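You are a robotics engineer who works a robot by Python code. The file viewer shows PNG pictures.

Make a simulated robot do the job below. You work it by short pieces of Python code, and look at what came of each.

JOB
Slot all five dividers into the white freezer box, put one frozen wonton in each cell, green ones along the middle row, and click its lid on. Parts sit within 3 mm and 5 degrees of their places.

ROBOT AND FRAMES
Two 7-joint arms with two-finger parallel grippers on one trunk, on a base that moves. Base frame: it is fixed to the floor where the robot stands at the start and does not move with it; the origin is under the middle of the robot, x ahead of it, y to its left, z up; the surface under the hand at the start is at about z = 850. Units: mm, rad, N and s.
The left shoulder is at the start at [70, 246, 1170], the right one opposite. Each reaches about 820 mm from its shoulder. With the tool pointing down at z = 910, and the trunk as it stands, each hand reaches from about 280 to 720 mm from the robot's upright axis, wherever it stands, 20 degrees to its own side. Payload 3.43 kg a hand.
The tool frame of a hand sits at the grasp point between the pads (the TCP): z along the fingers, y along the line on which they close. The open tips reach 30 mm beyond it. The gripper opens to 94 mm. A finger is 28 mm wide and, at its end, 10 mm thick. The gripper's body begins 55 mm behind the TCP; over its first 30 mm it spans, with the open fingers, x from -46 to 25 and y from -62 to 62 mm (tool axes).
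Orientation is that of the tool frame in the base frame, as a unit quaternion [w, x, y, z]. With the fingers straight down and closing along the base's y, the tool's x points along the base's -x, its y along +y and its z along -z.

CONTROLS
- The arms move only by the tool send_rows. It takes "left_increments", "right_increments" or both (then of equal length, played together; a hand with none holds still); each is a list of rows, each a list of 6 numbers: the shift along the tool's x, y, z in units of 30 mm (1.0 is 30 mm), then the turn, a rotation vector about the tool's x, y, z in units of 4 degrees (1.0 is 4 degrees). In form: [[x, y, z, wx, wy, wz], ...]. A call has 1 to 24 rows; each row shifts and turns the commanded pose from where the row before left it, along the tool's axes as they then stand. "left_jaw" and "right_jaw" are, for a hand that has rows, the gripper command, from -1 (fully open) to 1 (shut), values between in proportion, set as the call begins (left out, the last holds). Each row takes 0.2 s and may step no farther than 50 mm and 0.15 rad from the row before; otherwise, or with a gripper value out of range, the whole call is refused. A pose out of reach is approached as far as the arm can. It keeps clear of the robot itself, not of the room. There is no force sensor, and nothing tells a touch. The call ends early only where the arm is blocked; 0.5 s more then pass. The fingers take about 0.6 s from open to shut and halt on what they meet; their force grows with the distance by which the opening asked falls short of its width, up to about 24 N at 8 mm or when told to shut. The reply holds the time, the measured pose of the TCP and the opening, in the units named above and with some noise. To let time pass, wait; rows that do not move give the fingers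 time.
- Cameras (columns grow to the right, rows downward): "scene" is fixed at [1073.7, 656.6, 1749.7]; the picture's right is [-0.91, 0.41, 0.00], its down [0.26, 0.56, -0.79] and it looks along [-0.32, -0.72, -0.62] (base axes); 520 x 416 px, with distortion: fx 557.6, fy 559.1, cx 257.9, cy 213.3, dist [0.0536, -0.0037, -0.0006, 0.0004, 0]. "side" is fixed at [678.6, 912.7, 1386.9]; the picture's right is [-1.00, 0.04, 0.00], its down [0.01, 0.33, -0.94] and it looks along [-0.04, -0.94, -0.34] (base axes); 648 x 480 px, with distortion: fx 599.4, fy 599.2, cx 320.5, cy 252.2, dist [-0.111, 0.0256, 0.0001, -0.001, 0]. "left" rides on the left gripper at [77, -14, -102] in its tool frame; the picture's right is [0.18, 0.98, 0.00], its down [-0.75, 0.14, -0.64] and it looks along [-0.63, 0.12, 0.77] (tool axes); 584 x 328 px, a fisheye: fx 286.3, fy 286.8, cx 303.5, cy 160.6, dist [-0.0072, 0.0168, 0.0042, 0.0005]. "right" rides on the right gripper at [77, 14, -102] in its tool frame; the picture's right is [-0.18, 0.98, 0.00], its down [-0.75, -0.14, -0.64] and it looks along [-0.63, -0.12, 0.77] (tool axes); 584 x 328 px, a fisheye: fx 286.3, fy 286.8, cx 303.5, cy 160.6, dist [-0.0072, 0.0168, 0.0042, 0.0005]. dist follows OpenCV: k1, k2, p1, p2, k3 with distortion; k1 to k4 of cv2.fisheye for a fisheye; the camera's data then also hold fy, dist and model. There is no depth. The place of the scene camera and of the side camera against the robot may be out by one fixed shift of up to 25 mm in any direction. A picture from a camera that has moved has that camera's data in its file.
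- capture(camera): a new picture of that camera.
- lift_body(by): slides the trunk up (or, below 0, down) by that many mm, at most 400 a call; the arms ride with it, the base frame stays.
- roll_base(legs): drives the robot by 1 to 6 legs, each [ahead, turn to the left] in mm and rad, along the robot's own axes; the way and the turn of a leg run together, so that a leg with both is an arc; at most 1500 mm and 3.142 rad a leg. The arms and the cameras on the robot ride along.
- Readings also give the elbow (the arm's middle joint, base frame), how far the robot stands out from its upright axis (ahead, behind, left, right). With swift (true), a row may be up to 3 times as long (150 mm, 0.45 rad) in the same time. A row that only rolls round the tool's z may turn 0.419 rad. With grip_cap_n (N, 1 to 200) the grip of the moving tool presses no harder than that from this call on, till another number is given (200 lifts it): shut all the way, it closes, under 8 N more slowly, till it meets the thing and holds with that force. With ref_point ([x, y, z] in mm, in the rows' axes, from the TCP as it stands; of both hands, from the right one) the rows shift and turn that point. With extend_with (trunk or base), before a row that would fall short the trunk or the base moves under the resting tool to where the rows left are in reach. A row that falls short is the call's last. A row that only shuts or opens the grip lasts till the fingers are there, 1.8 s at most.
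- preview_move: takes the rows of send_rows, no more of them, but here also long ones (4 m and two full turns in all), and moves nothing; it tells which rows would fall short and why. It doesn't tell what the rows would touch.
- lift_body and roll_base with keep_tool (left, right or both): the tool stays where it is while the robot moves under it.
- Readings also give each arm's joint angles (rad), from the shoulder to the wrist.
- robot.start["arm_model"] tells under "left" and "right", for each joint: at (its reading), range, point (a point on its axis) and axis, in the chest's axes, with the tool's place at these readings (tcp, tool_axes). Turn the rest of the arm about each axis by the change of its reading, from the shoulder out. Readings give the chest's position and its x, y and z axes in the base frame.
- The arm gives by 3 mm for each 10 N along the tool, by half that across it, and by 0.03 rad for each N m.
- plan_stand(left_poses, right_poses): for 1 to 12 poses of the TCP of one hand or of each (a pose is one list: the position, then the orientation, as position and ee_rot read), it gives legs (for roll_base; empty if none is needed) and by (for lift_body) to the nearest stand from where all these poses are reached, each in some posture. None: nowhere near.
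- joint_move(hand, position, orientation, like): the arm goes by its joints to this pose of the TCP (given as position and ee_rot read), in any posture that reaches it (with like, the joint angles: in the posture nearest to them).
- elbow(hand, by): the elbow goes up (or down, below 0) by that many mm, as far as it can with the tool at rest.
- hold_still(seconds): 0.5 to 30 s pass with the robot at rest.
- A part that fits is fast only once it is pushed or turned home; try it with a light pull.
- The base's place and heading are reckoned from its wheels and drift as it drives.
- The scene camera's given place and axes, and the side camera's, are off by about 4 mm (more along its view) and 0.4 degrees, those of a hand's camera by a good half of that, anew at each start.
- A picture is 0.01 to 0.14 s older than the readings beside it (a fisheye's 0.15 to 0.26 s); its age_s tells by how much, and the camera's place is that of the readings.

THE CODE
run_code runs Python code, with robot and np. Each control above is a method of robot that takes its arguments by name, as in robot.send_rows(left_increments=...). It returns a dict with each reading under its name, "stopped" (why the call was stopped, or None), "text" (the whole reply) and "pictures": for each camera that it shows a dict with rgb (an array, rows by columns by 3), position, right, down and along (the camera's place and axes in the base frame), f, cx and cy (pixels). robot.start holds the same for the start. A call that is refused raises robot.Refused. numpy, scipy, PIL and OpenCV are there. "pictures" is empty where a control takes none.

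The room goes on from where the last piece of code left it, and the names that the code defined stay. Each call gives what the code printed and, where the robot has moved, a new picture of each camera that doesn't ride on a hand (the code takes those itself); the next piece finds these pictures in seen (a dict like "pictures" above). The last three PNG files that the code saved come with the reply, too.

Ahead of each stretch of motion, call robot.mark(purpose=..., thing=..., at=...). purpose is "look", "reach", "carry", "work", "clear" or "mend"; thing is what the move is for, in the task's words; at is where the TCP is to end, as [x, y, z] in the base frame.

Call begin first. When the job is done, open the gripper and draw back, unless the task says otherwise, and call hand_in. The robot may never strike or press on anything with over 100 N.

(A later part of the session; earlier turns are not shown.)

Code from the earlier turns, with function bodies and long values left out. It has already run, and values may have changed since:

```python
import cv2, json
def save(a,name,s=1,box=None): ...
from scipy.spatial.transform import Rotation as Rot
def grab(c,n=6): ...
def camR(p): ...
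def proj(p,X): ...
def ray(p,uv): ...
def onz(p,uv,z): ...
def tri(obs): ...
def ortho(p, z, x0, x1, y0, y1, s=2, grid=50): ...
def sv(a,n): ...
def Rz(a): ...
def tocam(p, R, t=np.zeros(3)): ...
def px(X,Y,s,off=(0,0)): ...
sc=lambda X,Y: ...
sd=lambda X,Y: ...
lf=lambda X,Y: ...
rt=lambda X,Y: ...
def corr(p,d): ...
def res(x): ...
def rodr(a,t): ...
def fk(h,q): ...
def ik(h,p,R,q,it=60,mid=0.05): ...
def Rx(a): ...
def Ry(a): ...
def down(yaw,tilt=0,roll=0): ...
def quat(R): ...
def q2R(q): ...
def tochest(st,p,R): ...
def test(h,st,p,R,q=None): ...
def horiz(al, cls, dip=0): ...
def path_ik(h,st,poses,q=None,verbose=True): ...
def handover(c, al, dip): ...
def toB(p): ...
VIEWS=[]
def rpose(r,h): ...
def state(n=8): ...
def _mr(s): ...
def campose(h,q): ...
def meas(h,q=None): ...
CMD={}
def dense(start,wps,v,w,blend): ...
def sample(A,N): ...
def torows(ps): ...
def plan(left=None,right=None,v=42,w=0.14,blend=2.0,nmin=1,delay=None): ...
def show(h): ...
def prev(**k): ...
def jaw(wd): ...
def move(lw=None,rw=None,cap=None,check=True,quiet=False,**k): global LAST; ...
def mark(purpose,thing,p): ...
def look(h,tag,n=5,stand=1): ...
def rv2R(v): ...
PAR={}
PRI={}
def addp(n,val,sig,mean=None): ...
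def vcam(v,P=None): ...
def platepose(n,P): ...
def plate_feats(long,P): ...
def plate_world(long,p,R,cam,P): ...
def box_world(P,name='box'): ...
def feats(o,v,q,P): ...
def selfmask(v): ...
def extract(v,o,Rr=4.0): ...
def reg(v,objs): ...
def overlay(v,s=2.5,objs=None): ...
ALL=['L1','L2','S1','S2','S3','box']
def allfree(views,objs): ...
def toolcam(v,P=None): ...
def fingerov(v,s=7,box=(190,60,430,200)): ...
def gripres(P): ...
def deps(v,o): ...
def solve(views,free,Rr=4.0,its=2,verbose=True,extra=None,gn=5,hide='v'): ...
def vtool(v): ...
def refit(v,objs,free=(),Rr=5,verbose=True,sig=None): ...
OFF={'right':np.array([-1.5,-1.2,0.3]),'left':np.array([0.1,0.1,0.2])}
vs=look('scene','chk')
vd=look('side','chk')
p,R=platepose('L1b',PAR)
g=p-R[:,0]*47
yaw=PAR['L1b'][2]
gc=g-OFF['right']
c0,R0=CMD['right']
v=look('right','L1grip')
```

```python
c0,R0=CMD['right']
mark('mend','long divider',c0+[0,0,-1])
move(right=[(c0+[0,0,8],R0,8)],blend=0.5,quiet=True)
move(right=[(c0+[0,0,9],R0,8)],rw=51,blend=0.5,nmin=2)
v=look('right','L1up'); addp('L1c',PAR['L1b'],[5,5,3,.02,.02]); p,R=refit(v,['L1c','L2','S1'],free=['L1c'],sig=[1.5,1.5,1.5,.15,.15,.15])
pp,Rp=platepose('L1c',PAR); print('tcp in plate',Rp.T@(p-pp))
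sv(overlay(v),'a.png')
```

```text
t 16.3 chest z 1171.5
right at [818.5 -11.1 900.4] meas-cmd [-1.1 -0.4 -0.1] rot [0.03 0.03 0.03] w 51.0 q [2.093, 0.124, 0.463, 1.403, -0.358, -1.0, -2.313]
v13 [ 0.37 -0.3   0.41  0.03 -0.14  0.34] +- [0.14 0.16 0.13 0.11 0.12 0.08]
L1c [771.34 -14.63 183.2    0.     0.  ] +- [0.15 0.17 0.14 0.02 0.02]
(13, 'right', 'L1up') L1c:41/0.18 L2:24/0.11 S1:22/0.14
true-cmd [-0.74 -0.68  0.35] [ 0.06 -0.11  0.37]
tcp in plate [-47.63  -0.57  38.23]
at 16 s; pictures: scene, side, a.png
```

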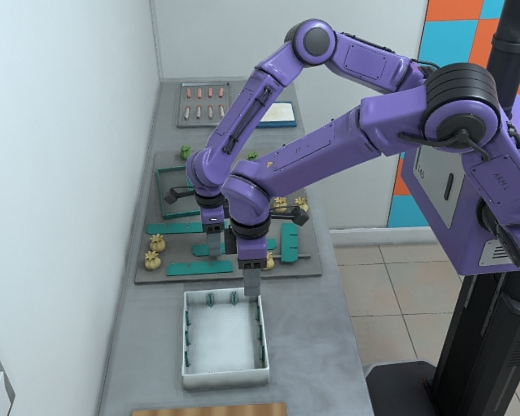

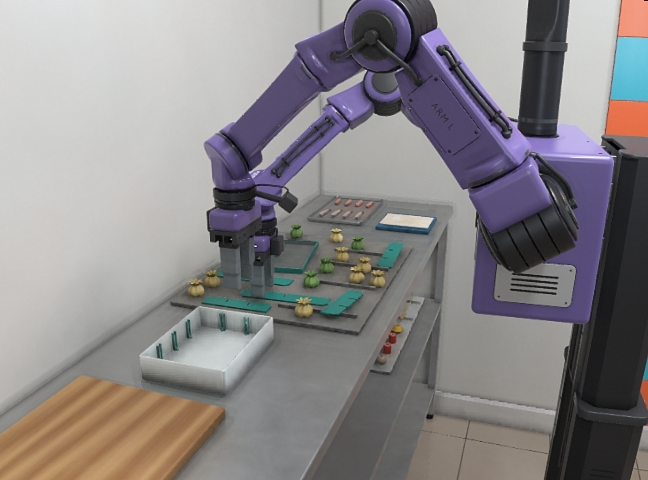

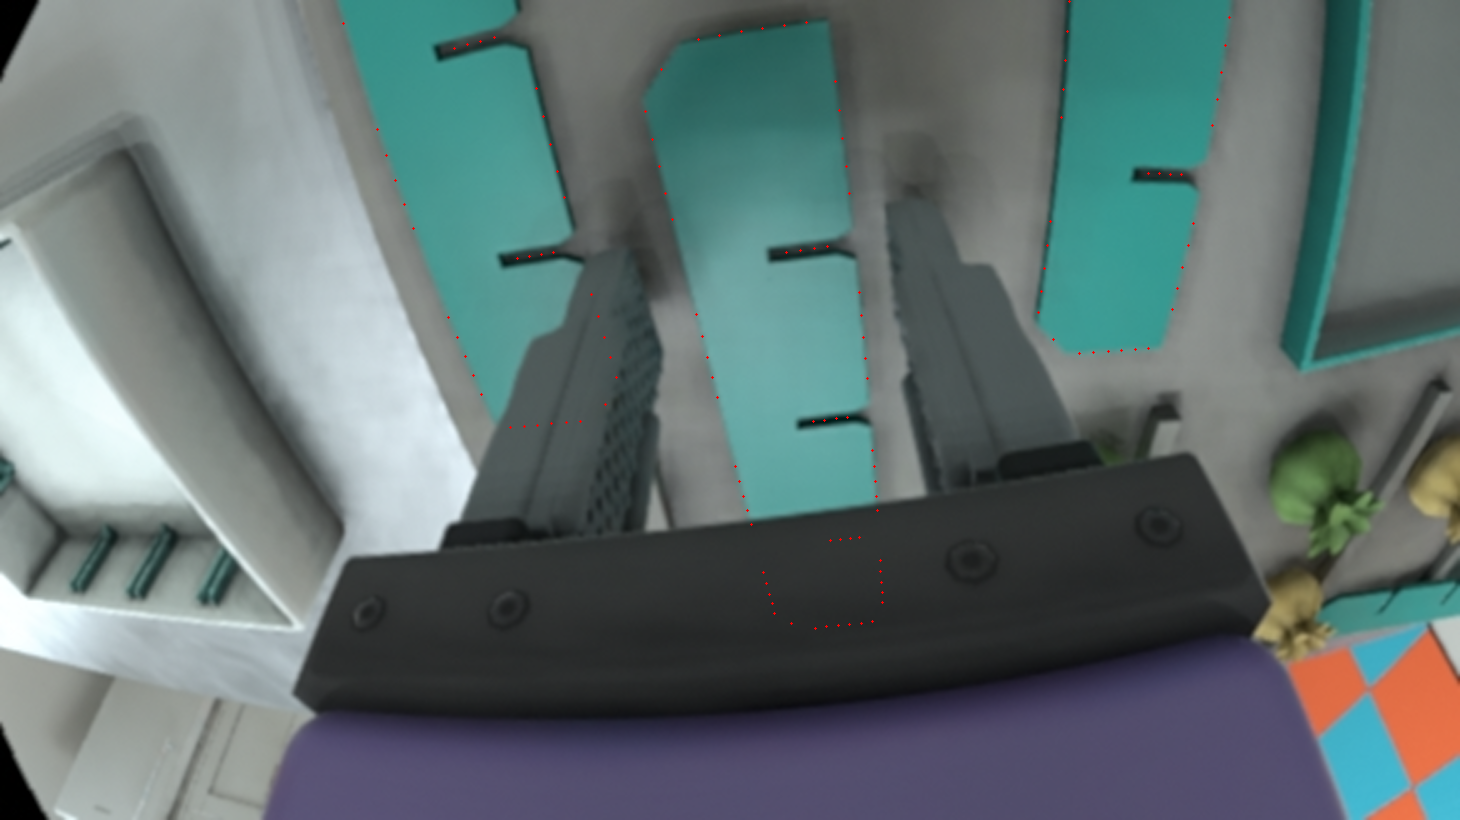

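```python
c0,R0=CMD['right']
g=c0.copy(); g[2]=889.4; g[1]-=0.5
move(right=[(g,down(183.0),5)],blend=0.8)
v=look('right','L1down3'); p,R=refit(v,['L1c','L2','S1'],free=['L1c'],sig=[1.5,1.5,1.5,.15,.15,.15])
pp,Rp=platepose('L1c',PAR); print('tcp',p,'in plate',Rp.T@(p-pp))
sv(overlay(v),'a.png')
```

```text
t 17.3 chest z 1171.5
right at [819.3 -12.2 890.4] meas-cmd [-0.3 -0.9  1. ] rot [-0.04  0.15  0.04] w 51.0 q [2.072, 0.113, 0.452, 1.395, -0.36, -0.979, -2.293]
v14 [-0.5   0.79  1.57  0.08 -0.16  0.4 ] +- [0.13 0.14 0.12 0.11 0.12 0.08]
L1c [771.35 -14.61 183.19   0.     0.  ] +- [0.14 0.2  0.16 0.02 0.02]
(14, 'right', 'L1down3') L1c:37/0.21 L2:25/0.11 S1:23/0.18
true-cmd [-0.8  -0.15  2.54] [ 0.04 -0.01  0.44]
tcp [818.8  -11.37 891.94] in plate [-47.56  -0.6   29.33]
at 17 s; pictures: scene, side, a.png
```

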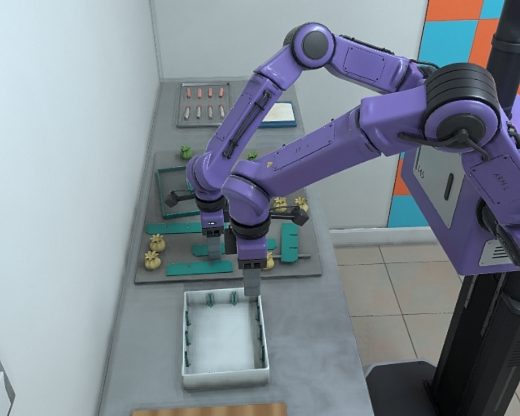

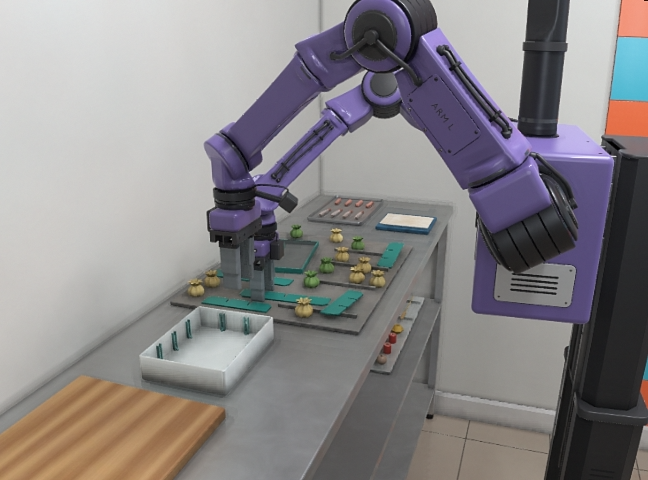

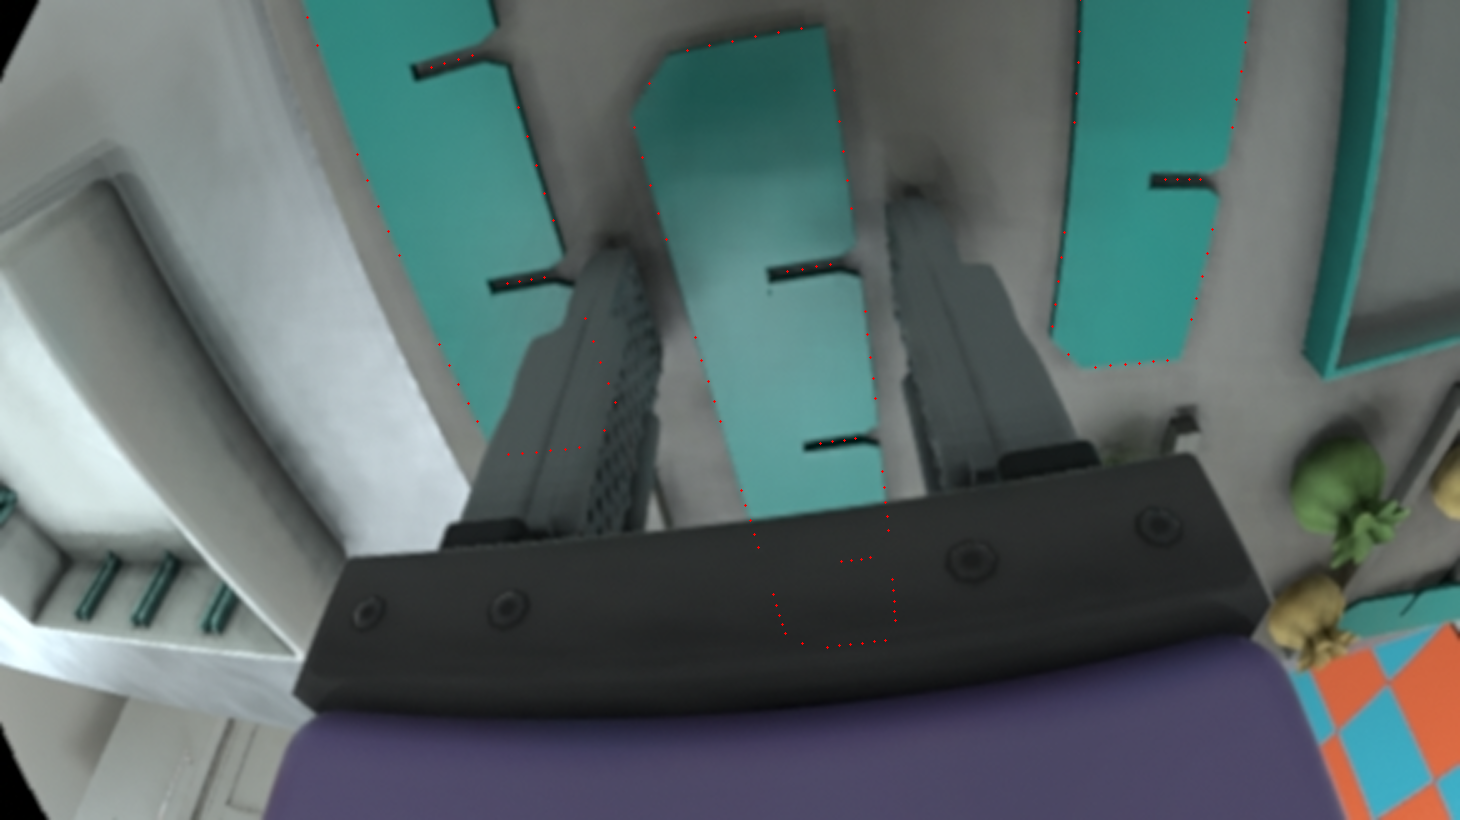

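```python
_plan=plan
def plan(tail=0,**k):
    PS,N=_plan(**k)
    return {h:PS[h]+[PS[h][-1]]*tail for h in PS},N+tail
c0,R0=CMD['right']
mark('reach','long divider',c0)
move(right=[(c0,R0)],rw=0,cap=16,nmin=1,blend=0.5)
v=look('right','L1grip2'); p,R=refit(v,['L2','S1'],sig=[1.5,1.5,1.5,.15,.15,.15]); print(p)
sv(overlay(v,objs=['L1c']),'a.png')
```

```text
t 18.4 chest z 1171.5
right at [817.9 -11.4 890.3] meas-cmd [-1.7 -0.2  0.9] rot [-0.03  0.12  0.03] w 37.6 q [2.072, 0.113, 0.452, 1.396, -0.36, -0.977, -2.293]
v15 [ 0.13  0.01 -0.15  0.09 -0.08  0.33] +- [0.12 0.13 0.12 0.1  0.12 0.07]
(15, 'right', 'L1grip2') L2:30/0.03 S1:25/0.10
true-cmd [-1.61 -0.17  0.78] [0.06 0.04 0.37]
[817.98 -11.39 890.18]
at 18 s; pictures: scene, side, a.png
```

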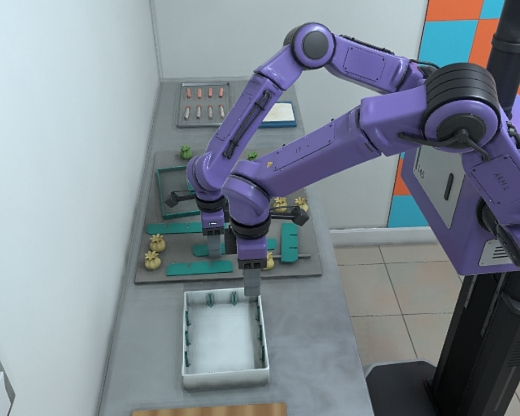

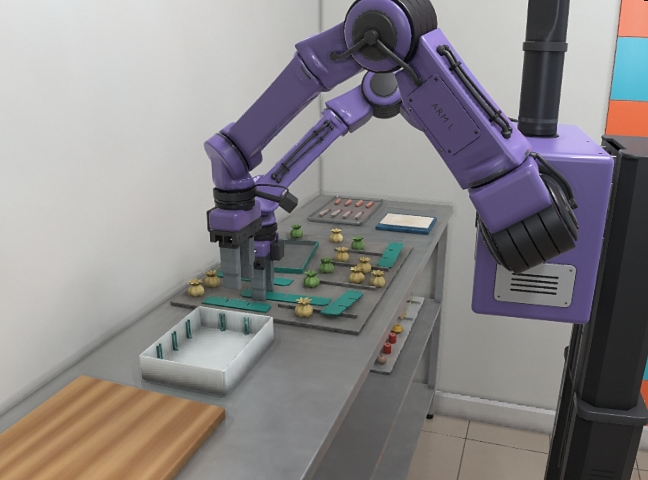

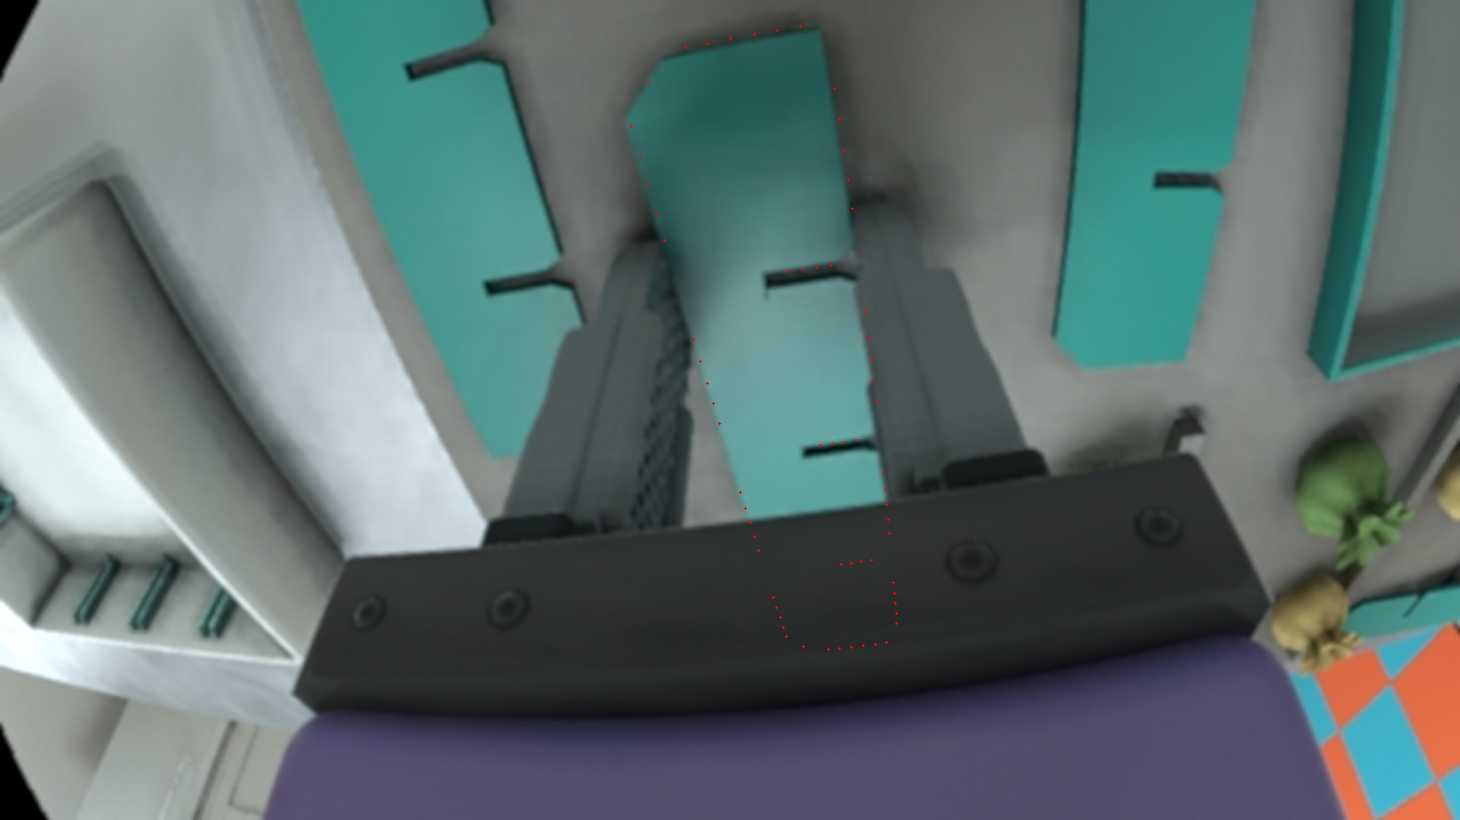

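```python
from scipy.spatial import cKDTree
for i in (6,7,13,14): PRI['v%d'%i]=(np.zeros(6),np.array([2,2,2,.3,.3,.6]))
for i in (8,11): PRI['v%d'%i]=(np.zeros(6),np.array([1,1,.8,.1,.1,.1]))
for i in (12,15): PRI['v%d'%i]=(np.zeros(6),np.array([.6,.6,.6,.06,.06,.06]))
for i in (4,5): PRI['v%d'%i]=(np.zeros(6),np.array([1,1.5,.7,.06,.06,.15]))
VIEWS[11]['objs']=['L2','S1']
PRI['zt']=(np.array([860.2]),np.array([.3])); PRI['grip'][1][6]=1.0; PRI['dims'][0][3]=2.5; PRI['dims'][1][3]=.1
VS=[x for i,x in enumerate(VIEWS) if i not in (9,10)]
solve(VS,allfree(VS,ALL+['L1b','L1c'])+['grip'],Rr=2.5,its=2,extra=[gripres],gn=5,hide=None)
def boxpts(x0,x1,y0,y1,z0,z1,d=6):
    g=[np.linspace(a,b,max(2,int(np.ceil(abs(b-a)/d))+1)) for a,b in ((x0,x1),(y0,y1),(z0,z1))]
    X=np.stack(np.meshgrid(*g,indexing='ij'),-1); m=np.ones(X.shape[:3],bool); m[1:-1,1:-1,1:-1]=False; return X[m]
def handpts(h,w):
    s=-1 if h=='left' else 1; P=[]
    for sg in (-1,1): P+=[boxpts(-14,14,sg*w/2,sg*(w/2+11),8,30,4),boxpts(-16,16,sg*w/2,sg*(w/2+20),-55,8,5)]
    P+=[boxpts(-46,25,-62,62,-85,-55),boxpts(-46,32,-52,52,-135,-85),boxpts(-48,48,-48,48,-230,-135,10),boxpts(30,110,s*14-22,s*14+22,-160,-90,8)]
    return np.vstack(P)
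def clear(lw,rw,lheld=None,rheld=None,**k):
    PS,N=plan(**k); out=[]
    H={'left':handpts('left',lw),'right':handpts('right',rw)}
    if lheld is not None: H['left']=np.vstack([H['left'],lheld])
    if rheld is not None: H['right']=np.vstack([H['right'],rheld])
    for i in range(N+1):
        W={h:(lambda c:H[h]@c[1].T+c[0])(PS[h][i] if h in PS else CMD[h]) for h in H}
        out.append([cKDTree(W['left']).query(W['right'])[0].min(),W['left'][:,2].min(),W['right'][:,2].min(),max(W['left'][:,0].max(),W['right'][:,0].max())])
    out=np.array(out).round().astype(int)
    for j,n in enumerate(['gap','Lz','Rz','umax']): print(n,out[:,j].tolist())
HC=np.array([735,85,1000.]); HRr,HRl=handover(HC,90,45)
xo=-47.6
rT=HC-HRr[:,2]*28.8-HRr[:,0]*xo; lT=HC+HRr[:,1]*23
c0,R0=CMD['right']
kw=dict(right=[(c0+[0,0,20],R0,14),(c0+[0,0,58],down(175)),([760,15,990],down(90)),(rT,HRr)],left=[(CMD['left'][0]+[0,-10,20],down(0,0,-12),2.2),(lT-HRl[:,2]*62,HRl)],w=0.147,tail=1)
clear(30,38,rheld=boxpts(xo-99,xo+99,-19,19,27.5,30,4),**kw); prev(**kw)
```

```text
dims [198.42 148.45  37.73   2.41   9.42] +- [0.22 0.27 0.06 0.09 0.18]
zt [860.25] +- [0.29]
boxd [153.27 203.54] +- [0.28 0.32]
he_left [-0.2   1.98  0.6  -0.19 -0.09 -0.17] +- [0.41 0.2  0.44 0.06 0.09 0.08]
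he_right [-1.98 -1.39  1.25  0.05 -0.12  0.29] +- [0.39 0.19 0.43 0.05 0.07 0.07]
fx_scene [-0.62 -0.98  1.01  0.06 -0.29  0.22] +- [3.04 2.87 3.07 0.09 0.1  0.09]
fx_side [ 0.41  0.45 -1.41 -0.16 -0.1   0.62] +- [3.05 2.87 3.06 0.06 0.08 0.11]
shift [-2.94 -7.46 -5.64] +- [3.39 3.1  3.36]
st0 [-1.91  4.35  0.53] +- [0.88 0.83 0.09]
L1 [796.54 -31.8  184.67   0.    -0.  ] +- [0.4  0.36 0.1  0.02 0.02]
L2 [886.14 -96.11 179.05  -0.     0.  ] +- [0.41 0.37 0.11 0.02 0.02]
S1 [852.44  48.83   0.59  -0.     0.  ] +- [0.4  0.36 0.11 0.02 0.02]
S2 [639.5  -19.46 -96.88   4.81   3.61] +- [0.48 0.56 0.25 0.34 0.23]
S3 [ 607.45 -335.29   89.16    7.45    5.54] +- [0.68 0.68 0.19 0.42 0.19]
box [800.97 258.03   0.97 897.9 ] +- [0.53 0.46 0.11 0.36]
L1b [770.97 -15.81 184.45   0.     0.  ] +- [0.43 0.44 0.24 0.02 0.02]
L1c [770.86 -14.83 183.08   0.     0.  ] +- [0.4  0.37 0.13 0.02 0.02]
v2 [-0.06  0.37  0.02  0.01 -0.01  0.  ] +- [0.61 0.61 0.51 0.05 0.05 0.05]
v3 [ 0.03 -0.31 -0.12 -0.    0.    0.  ] +- [0.61 0.61 0.51 0.05 0.06 0.05]
v4 [ 0.32  0.13 -0.1   0.01 -0.01  0.  ] +- [0.69 0.59 0.41 0.05 0.06 0.09]
v5 [-0.2   0.22 -0.02 -0.01  0.   -0.06] +- [0.74 0.7  0.58 0.05 0.06 0.09]
v6 [ 0.33 -1.59  0.41 -0.15  0.35 -0.71] +- [0.39 0.36 0.33 0.07 0.11 0.07]
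v7 [ 0.12  0.89 -0.51 -0.11 -0.05 -0.03] +- [0.75 0.55 0.43 0.08 0.11 0.1 ]
v8 [-0.13 -0.65 -0.1   0.   -0.01 -0.01] +- [0.36 0.35 0.3  0.08 0.09 0.07]
v11 [-0.59 -0.08  0.26  0.02  0.01  0.  ] +- [0.35 0.35 0.3  0.08 0.09 0.07]
v12 [ 0.1   0.58 -0.05 -0.   -0.   -0.01] +- [0.34 0.33 0.29 0.05 0.06 0.05]
v13 [ 0.31 -0.62  0.34 -0.09 -0.14  0.08] +- [0.37 0.37 0.3  0.14 0.17 0.09]
v14 [-0.54  0.43  1.45 -0.03 -0.18  0.13] +- [0.36 0.36 0.3  0.13 0.16 0.09]
v15 [ 0.12 -0.34 -0.23  0.    0.    0.01] +- [0.34 0.34 0.29 0.05 0.06 0.05]
grip [ 24.76 -64.19  21.53  39.28   1.01  13.61  30.08] +- [0.55 0.56 0.25 0.45 0.17 0.19 0.62]
(0, 'scene', 'start') L1:66/0.09 L2:66/0.10 S1:52/0.09 S2:52/0.10 S3:52/0.09 box:76/0.10
(1, 'side', 'start') L1:61/0.10 L2:46/0.09 S1:45/0.09 S2:44/0.09 S3:44/0.10 box:73/0.11
(2, 'left', 'start') L1:66/0.10 L2:65/0.10 S1:26/0.10 S2:29/0.09 box:26/0.09
(3, 'right', 'start') L1:28/0.10 L2:22/0.11 S2:7/0.10 S3:52/0.09 box:10/0.11
(4, 'left', 'arrive') L1:21/0.00 L2:45/0.01 S1:31/0.01 box:46/0.10
(5, 'right', 'arrive') L1:48/0.10 L2:11/0.11 S1:46/0.10 box:21/0.42
(6, 'right', 'L1hover') L1:53/0.10 L2:16/0.05 S1:27/0.02 S3:39/0.11 box:57/0.10
(7, 'left', 'wait1') L1:56/0.02 L2:52/0.10 S1:52/0.10 box:48/0.12
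(8, 'right', 'L1down') L1b:23/0.09 L2:20/0.09 S1:23/0.11
(11, 'right', 'L1down2') L2:27/0.09 S1:23/0.09
(12, 'right', 'L1grip') L2:31/0.09 S1:33/0.05
(13, 'right', 'L1up') L1c:41/0.19 L2:24/0.09 S1:22/0.08
(14, 'right', 'L1down3') L1c:37/0.18 L2:24/0.11 S1:23/0.10
(15, 'right', 'L1grip2') L2:30/0.09 S1:25/0.03
gap [147, 147, 147, 143, 135, 128, 122, 117, 114, 112, 98, 88, 81, 76, 70, 60, 51, 47, 48, 53, 56, 54, 51, 47, 39, 29, 25, 24, 24]
Lz [1000, 1000, 1000, 1001, 1002, 1003, 1004, 1005, 1005, 1006, 1007, 1008, 1009, 1010, 1011, 1012, 1013, 1014, 1014, 1015, 1015, 1016, 1016, 1017, 1018, 1020, 1020, 1021, 1021]
Rz [859, 862, 874, 897, 917, 923, 928, 932, 936, 940, 944, 948, 952, 956, 959, 959, 959, 959, 959, 961, 962, 965, 968, 970, 972, 975, 977, 978, 978]
umax [931, 931, 931, 929, 926, 919, 908, 896, 882, 865, 849, 844, 837, 830, 823, 825, 827, 832, 834, 833, 835, 840, 843, 844, 843, 840, 836, 834, 834]
28 rows: every row is in reach
at 18 s; pictures: scene, side
```

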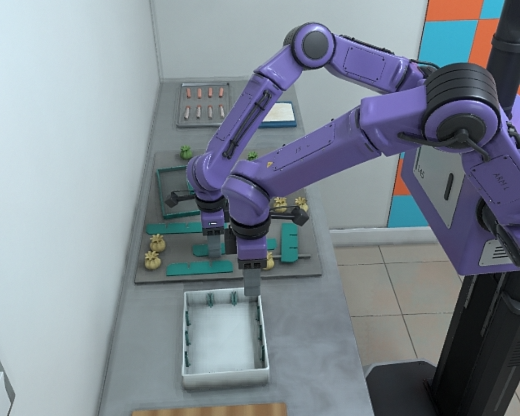

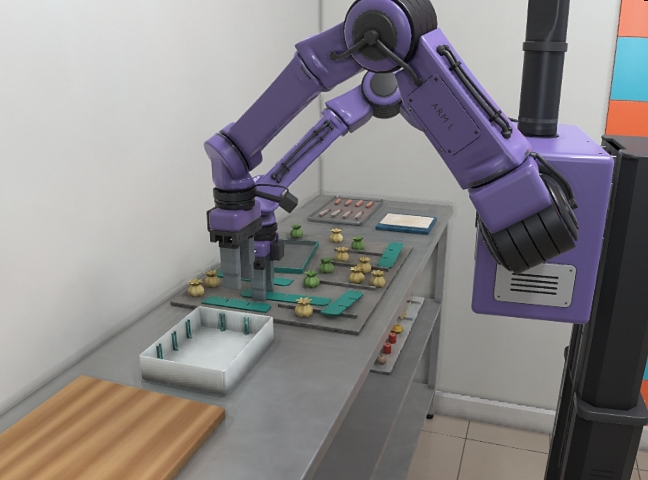

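```python
mark('carry','long divider',rT)
move(right=[(c0+[0,0,15],R0,12),(c0+[0,0,58],down(178))],blend=1.5)
v=look('right','L1lift'); save(v['p']['rgb'],'a.png',2.5)
```

```text
4 rows: every row is in reach
t 19.7 chest z 1171.5
right at [818.3 -10.9 948.1] meas-cmd [-1.3  0.3  0.7] rot [ 0.16 -0.15  0.12] w 37.6 q [2.203, 0.133, 0.463, 1.44, -0.281, -1.073, -2.201]
at 20 s; pictures: scene, side, a.png
```

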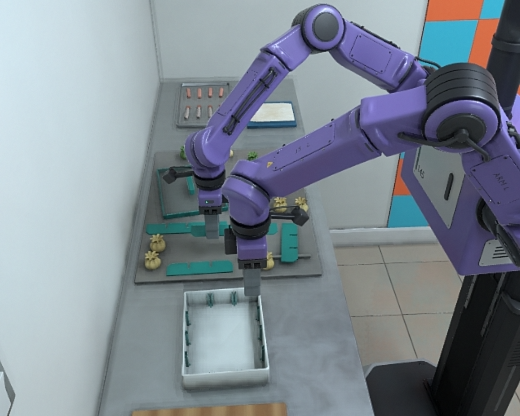

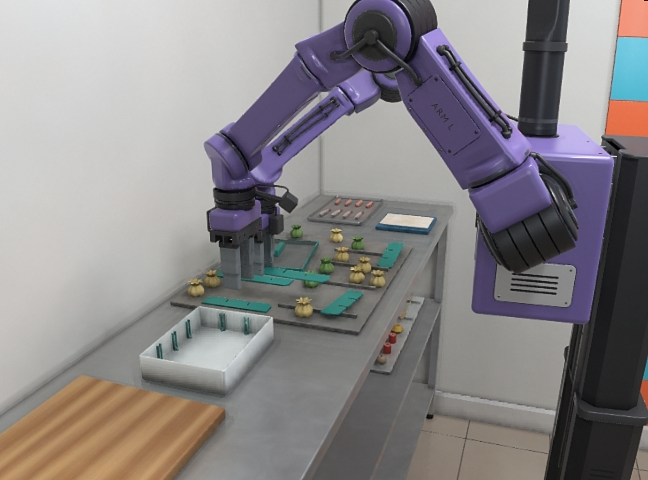

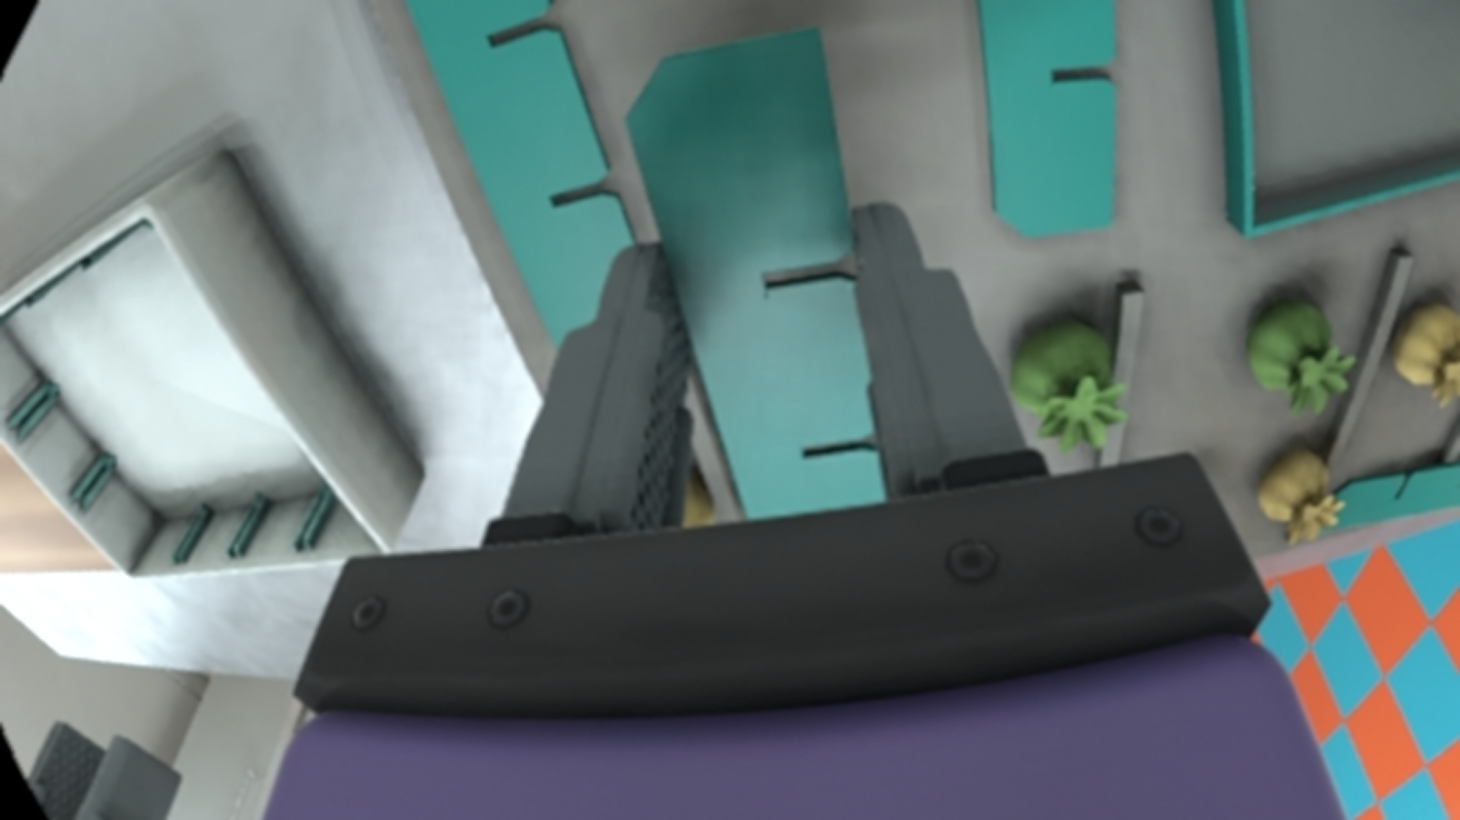

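```python
kw=dict(right=[([760,15,990],down(90)),(rT,HRr)],left=[(CMD['left'][0]+[0,-10,20],down(0,0,-12),2.2),(lT-HRl[:,2]*62,HRl)],w=0.149,blend=1.0,tail=1)
move(lw=30,**kw)
vl=look('left','ho1'); vr=look('right','ho1')
save(vl['p']['rgb'],'a.png',2.5); save(vr['p']['rgb'],'b.png',2.5)
```

```text
24 rows: every row is in reach
t 24.8 chest z 1171.2
left at [ 735.3  144.  1059.8] meas-cmd [ 0.3 -1.1 -0.3] rot [0.11 0.03 0.04] w 29.5 q [2.363, 0.461, 0.651, 1.782, 0.26, -0.82, 0.319]
right at [ 688.2   63.5 1020.6] meas-cmd [ 0.8 -1.1  0.3] rot [0.12 0.05 0.24] w 37.6 q [2.609, 0.253, 0.304, 2.087, 0.974, -0.679, -0.328]
at 25 s; pictures: scene, side, a.png, b.png
```

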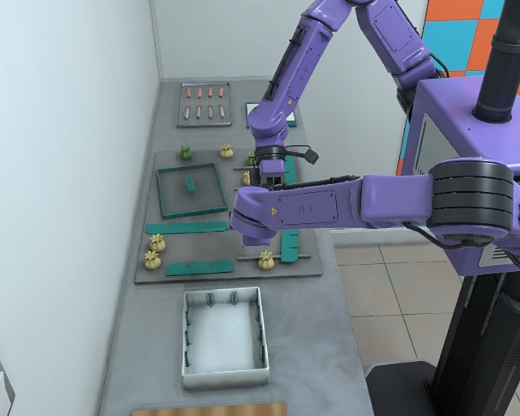

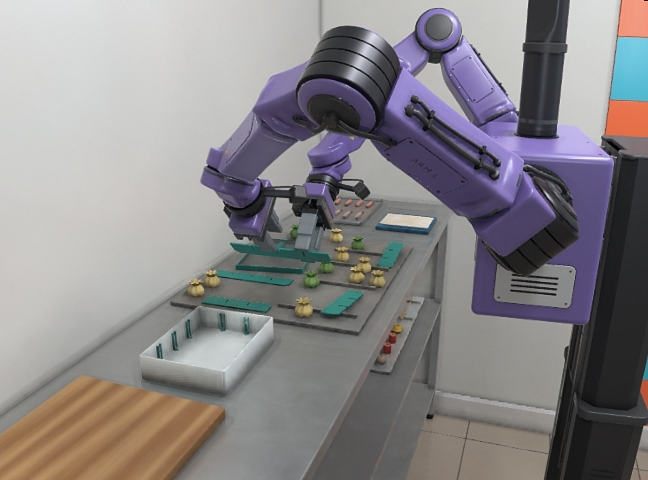

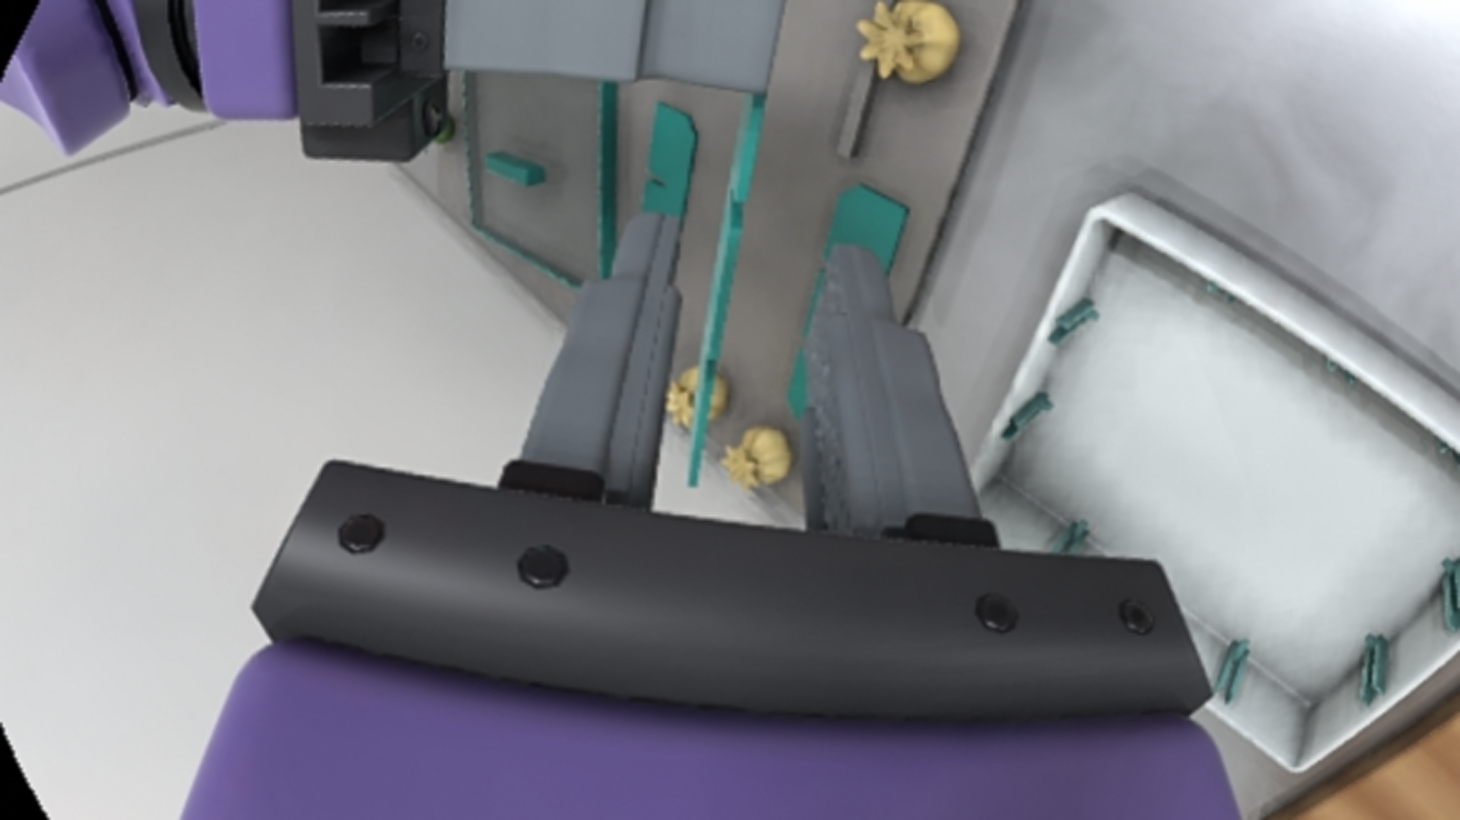

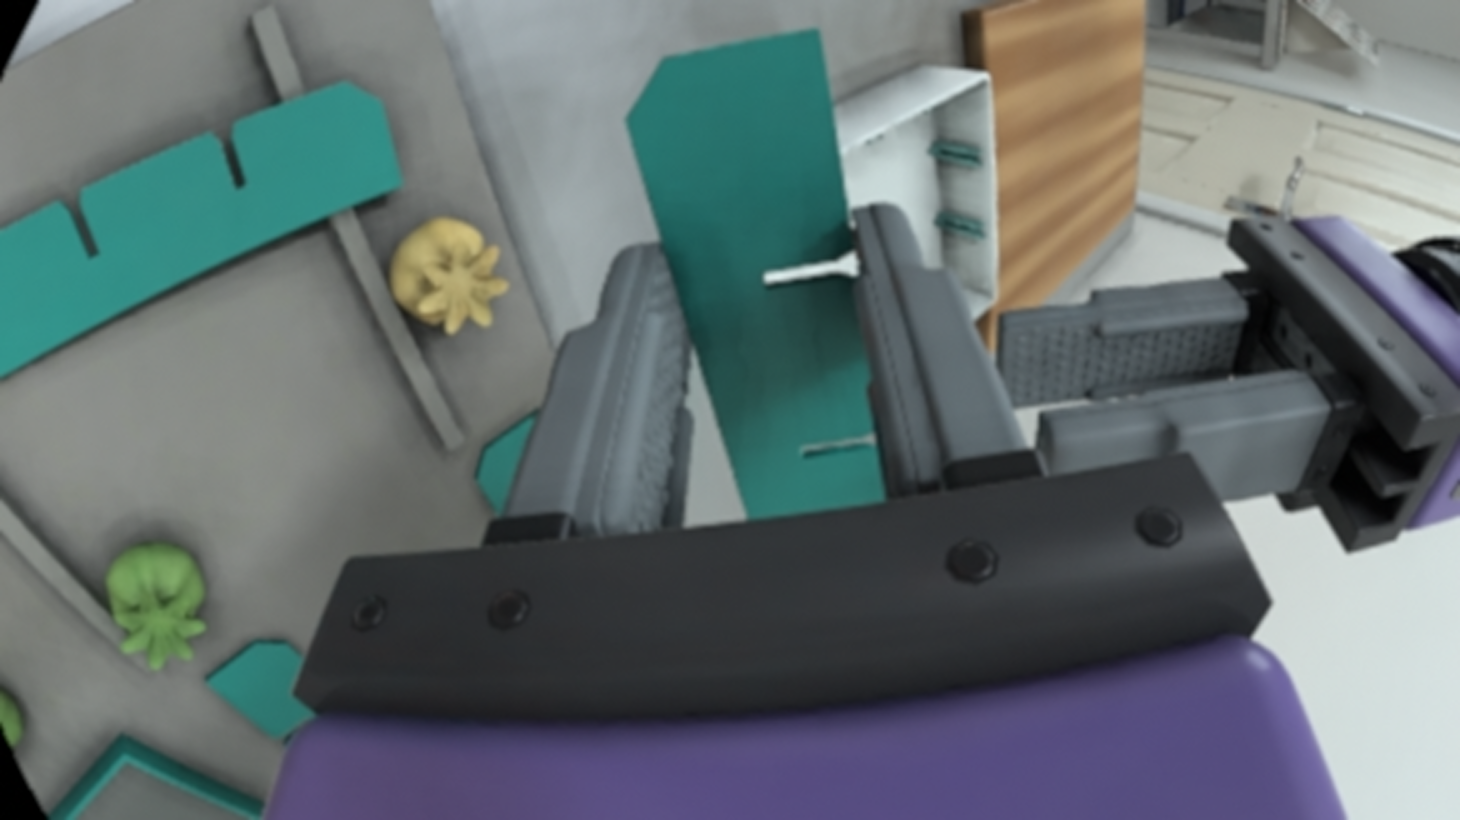

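```python
def outline(long,P=None):
    P=PAR; Ll,Ls,H,t,c=P['dims']; L=Ll if long else Ls; xs=np.array([-50,0,50] if long else [-25,25.]); a=1.7; f=4.0
    if long:
        pts=[(-L/2,H/2)]
        for x in xs: pts+=[(x-f,H/2),(x-a,H/2-4),(x-a,0),(x+a,0),(x+a,H/2-4),(x+f,H/2)]
        pts+=[(L/2,H/2),(L/2,-H/2+c),(L/2-c,-H/2),(-L/2+c,-H/2),(-L/2,-H/2+c)]
    else:
        pts=[(-L/2,H/2),(L/2,H/2),(L/2,-H/2+c),(L/2-c,-H/2)]
        for x in xs[::-1]: pts+=[(x+f,-H/2),(x+a,-H/2+4),(x+a,0),(x-a,0),(x-a,-H/2+4),(x-f,-H/2)]
        pts+=[(-L/2+c,-H/2),(-L/2,-H/2+c)]
    pts=np.array(pts+[pts[0]]); D=[]
    for a_,b_ in zip(pts[:-1],pts[1:]):
        n=max(1,int(np.linalg.norm(b_-a_)/4)); D+=[a_+(b_-a_)*s for s in np.arange(n)/n]
    D=np.array(D); return [np.c_[D,np.full(len(D),s*t/2)] for s in (1,-1)]
def drawpts(q,Xs,box=None,s=5,cols=((255,0,0),(255,255,0),(0,0,255))):
    im=q['rgb']; box=box or (0,0,im.shape[1],im.shape[0]); im=cv2.resize(im[box[1]:box[3],box[0]:box[2]],None,fx=s,fy=s,interpolation=cv2.INTER_CUBIC)
    for X,c in zip(Xs,cols):
        for u in proj(q,X):
            if np.abs(u).max()<2000: cv2.circle(im,tuple(((u-box[:2]+.5)*s-.5).round().astype(int).tolist()),1,c,-1)
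    return im
def setpose(n,p,R,sig=(2,2,2,.02,.02,.02)): addp(n,np.r_[p,Rot.from_matrix(R).as_rotvec()],sig)
def platemask(v,long,p,R,grow=4):
    m=np.zeros(v['p']['rgb'].shape[:2],np.uint8); q=vcam(v); X=np.vstack(outline(long))@R.T+p
    X=X[(X-q['position'])@q['along']>5]
    if len(X): cv2.fillConvexPoly(m,cv2.convexHull(proj(q,X).clip(-1000,2000).round().astype(np.int32)),1)
    return cv2.dilate(m,np.ones((2*grow+1,2*grow+1),np.uint8))
def handmask(v,h,pose,w):
    m=np.zeros(v['p']['rgb'].shape[:2],np.uint8); q=vcam(v); X=handpts(h,w)@pose[1].T+pose[0]; X=X[(X-q['position'])@q['along']>10]
    for u,x in zip(proj(q,X),X):
        if np.abs(u).max()<2000: cv2.circle(m,tuple(u.round().astype(int).tolist()),int(2+5*q['f']/np.linalg.norm(x-q['position'])),1,-1)
    return m
FL=np.diag([-1.,1,-1])
reg(vl,['box','S1','L2']); reg(vr,['S2','box','L2','S1'])
pr,Rr_=vr['tool']; pp=pr+Rr_@[xo,0,28.8]; Rp=Rr_@FL
vl['mask']=platemask(vl,True,pp,Rp)|handmask(vl,'right',vr['tool'],38); vr['mask']=platemask(vr,True,pp,Rp)|handmask(vr,'left',vl['tool'],30)
VS+= [vl,vr]
solve(VS,allfree(VS,ALL+['L1b','L1c'])+['grip'],Rr=3,its=2,extra=[gripres],gn=4)
print(PAR['v%d'%vl['id']],PAR['v%d'%vr['id']])
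def heldfit(v,long,p0,R0,extra_views=(),sig=(2,.5,.8,.015,.015,.015)):
    # fit the held plate (world pose) from view v
    n='Lh' if long else 'Sh'; setpose(n,p0,R0,(1.5,1.5,1.5,.02,.02,.02))
    vv=dict(v); vv['objs']=[n]; vv.pop('mask',None); vs_=[vv]
    for e in extra_views: e=dict(e); e['objs']=[n]; e.pop('mask',None); vs_.append(e)
    solve(vs_,[n],Rr=4,its=2); return platepose(n,PAR)
vd=look('side','ho1'); reg(vd,[])
pr,Rr_=vtool(vr); pp,Rp=heldfit(vr,True,pr+Rr_@[xo,0,28.8],Rr_@FL,[vd])
print('plate in right tool',Rr_.T@(pp-pr),Rot.from_matrix(Rr_.T@Rp@FL).as_rotvec()*57.3)
pl,Rl_=vtool(vl); print('plate in left tool',Rl_.T@(pp-pl),(Rl_.T@Rp).round(3))
O=[x@Rp.T+pp for x in outline(True)]
sv(drawpts(vcam(vl),O,(240,20,360,210),6),'a.png'); sv(drawpts(vcam(vr),O,(230,0,380,220),5),'b.png'); sv(drawpts(vcam(vd),O,(215,225,345,280),10),'c.png')
```

```text
dims [198.37 148.39  37.76   2.4    9.41] +- [0.22 0.25 0.06 0.09 0.17]
zt [860.26] +- [0.27]
boxd [153.14 203.55] +- [0.26 0.31]
he_left [-0.7   2.13  0.31 -0.17  0.03 -0.12] +- [0.34 0.18 0.4  0.05 0.08 0.07]
he_right [-2.45 -1.5   0.99  0.05 -0.02  0.27] +- [0.32 0.18 0.4  0.04 0.06 0.06]
fx_scene [-0.57 -1.08  1.    0.06 -0.28  0.18] +- [3.04 2.86 3.06 0.09 0.09 0.07]
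fx_side [ 0.4   0.59 -1.38 -0.15 -0.08  0.59] +- [3.05 2.87 3.05 0.06 0.08 0.1 ]
shift [-2.45 -6.98 -5.37] +- [3.27 3.07 3.32]
st0 [-2.    4.88  0.47] +- [0.76 0.75 0.08]
L1 [796.19 -31.55 184.65   0.    -0.  ] +- [0.31 0.31 0.1  0.02 0.02]
L2 [885.77 -95.96 179.02  -0.     0.  ] +- [0.34 0.34 0.1  0.02 0.02]
S1 [852.12  49.09   0.63  -0.     0.  ] +- [0.31 0.31 0.1  0.02 0.02]
S2 [639.01 -19.01 -97.19   4.95   3.52] +- [0.37 0.39 0.14 0.31 0.21]
S3 [ 606.93 -334.89   89.12    7.54    5.54] +- [0.59 0.62 0.18 0.42 0.2 ]
box [800.85 258.34   0.93 897.96] +- [0.39 0.4  0.09 0.34]
L1b [770.64 -15.58 184.45   0.     0.  ] +- [0.35 0.39 0.23 0.02 0.02]
L1c [770.54 -14.6  183.08   0.     0.  ] +- [0.32 0.33 0.13 0.02 0.02]
grip [ 24.7  -64.62  21.38  39.01   0.93  13.55  29.58] +- [0.54 0.52 0.23 0.42 0.16 0.18 0.55]
(0, 'scene', 'start') L1:66/0.09 L2:66/0.09 S1:52/0.10 S2:52/0.13 S3:52/0.10 box:76/0.11
(1, 'side', 'start') L1:61/0.10 L2:46/0.10 S1:45/0.10 S2:44/0.09 S3:44/0.09 box:73/0.11
(2, 'left', 'start') L1:66/0.10 L2:65/0.10 S1:24/0.10 S2:29/0.09 box:27/0.09
(3, 'right', 'start') L1:28/0.10 L2:22/0.18 S2:6/0.05 S3:52/0.10 box:9/0.19
(4, 'left', 'arrive') L1:21/0.00 L2:45/0.08 S1:31/0.01 box:46/0.10
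(5, 'right', 'arrive') L1:46/0.10 L2:10/0.10 S1:46/0.12 box:22/0.49
(6, 'right', 'L1hover') L1:53/0.11 L2:16/0.09 S1:26/0.08 S3:39/0.10 box:57/0.18
(7, 'left', 'wait1') L1:56/0.01 L2:52/0.10 S1:52/0.02 box:48/0.15
(8, 'right', 'L1down') L1b:24/0.11 L2:19/0.08 S1:23/0.09
(11, 'right', 'L1down2') L2:27/0.09 S1:23/0.07
(12, 'right', 'L1grip') L2:31/0.08 S1:33/0.07
(13, 'right', 'L1up') L1c:41/0.17 L2:24/0.09 S1:22/0.10
(14, 'right', 'L1down3') L1c:37/0.19 L2:24/0.11 S1:23/0.09
(15, 'right', 'L1grip2') L2:30/0.07 S1:25/0.08
(17, 'left', 'ho1') box:23/0.32 S1:5/0.46
(18, 'right', 'ho1') S2:42/0.16 box:26/0.37 L2:13/1.22
[ 0.03 -0.17 -0.17  0.01  0.   -0.04] [ 0.35 -0.63  0.14 -0.06 -0.03  0.09]
Lh [ 736.75   83.7  1000.66    0.82    0.      0.01] +- [0.13 0.22 0.2  0.01 0.   0.  ]
(18, 'right', 'ho1') Lh:24/0.16
(19, 'side', 'ho1') Lh:50/0.21
plate in right tool [-48.35   0.26  28.72] [-2.12  0.08 -0.47]
plate in left tool [-1.47 -1.   84.22] [[-1.    0.01 -0.01]
 [ 0.01 -0.04 -1.  ]
 [-0.01 -1.    0.04]]
at 25 s; pictures: a.png, b.png, c.png
```

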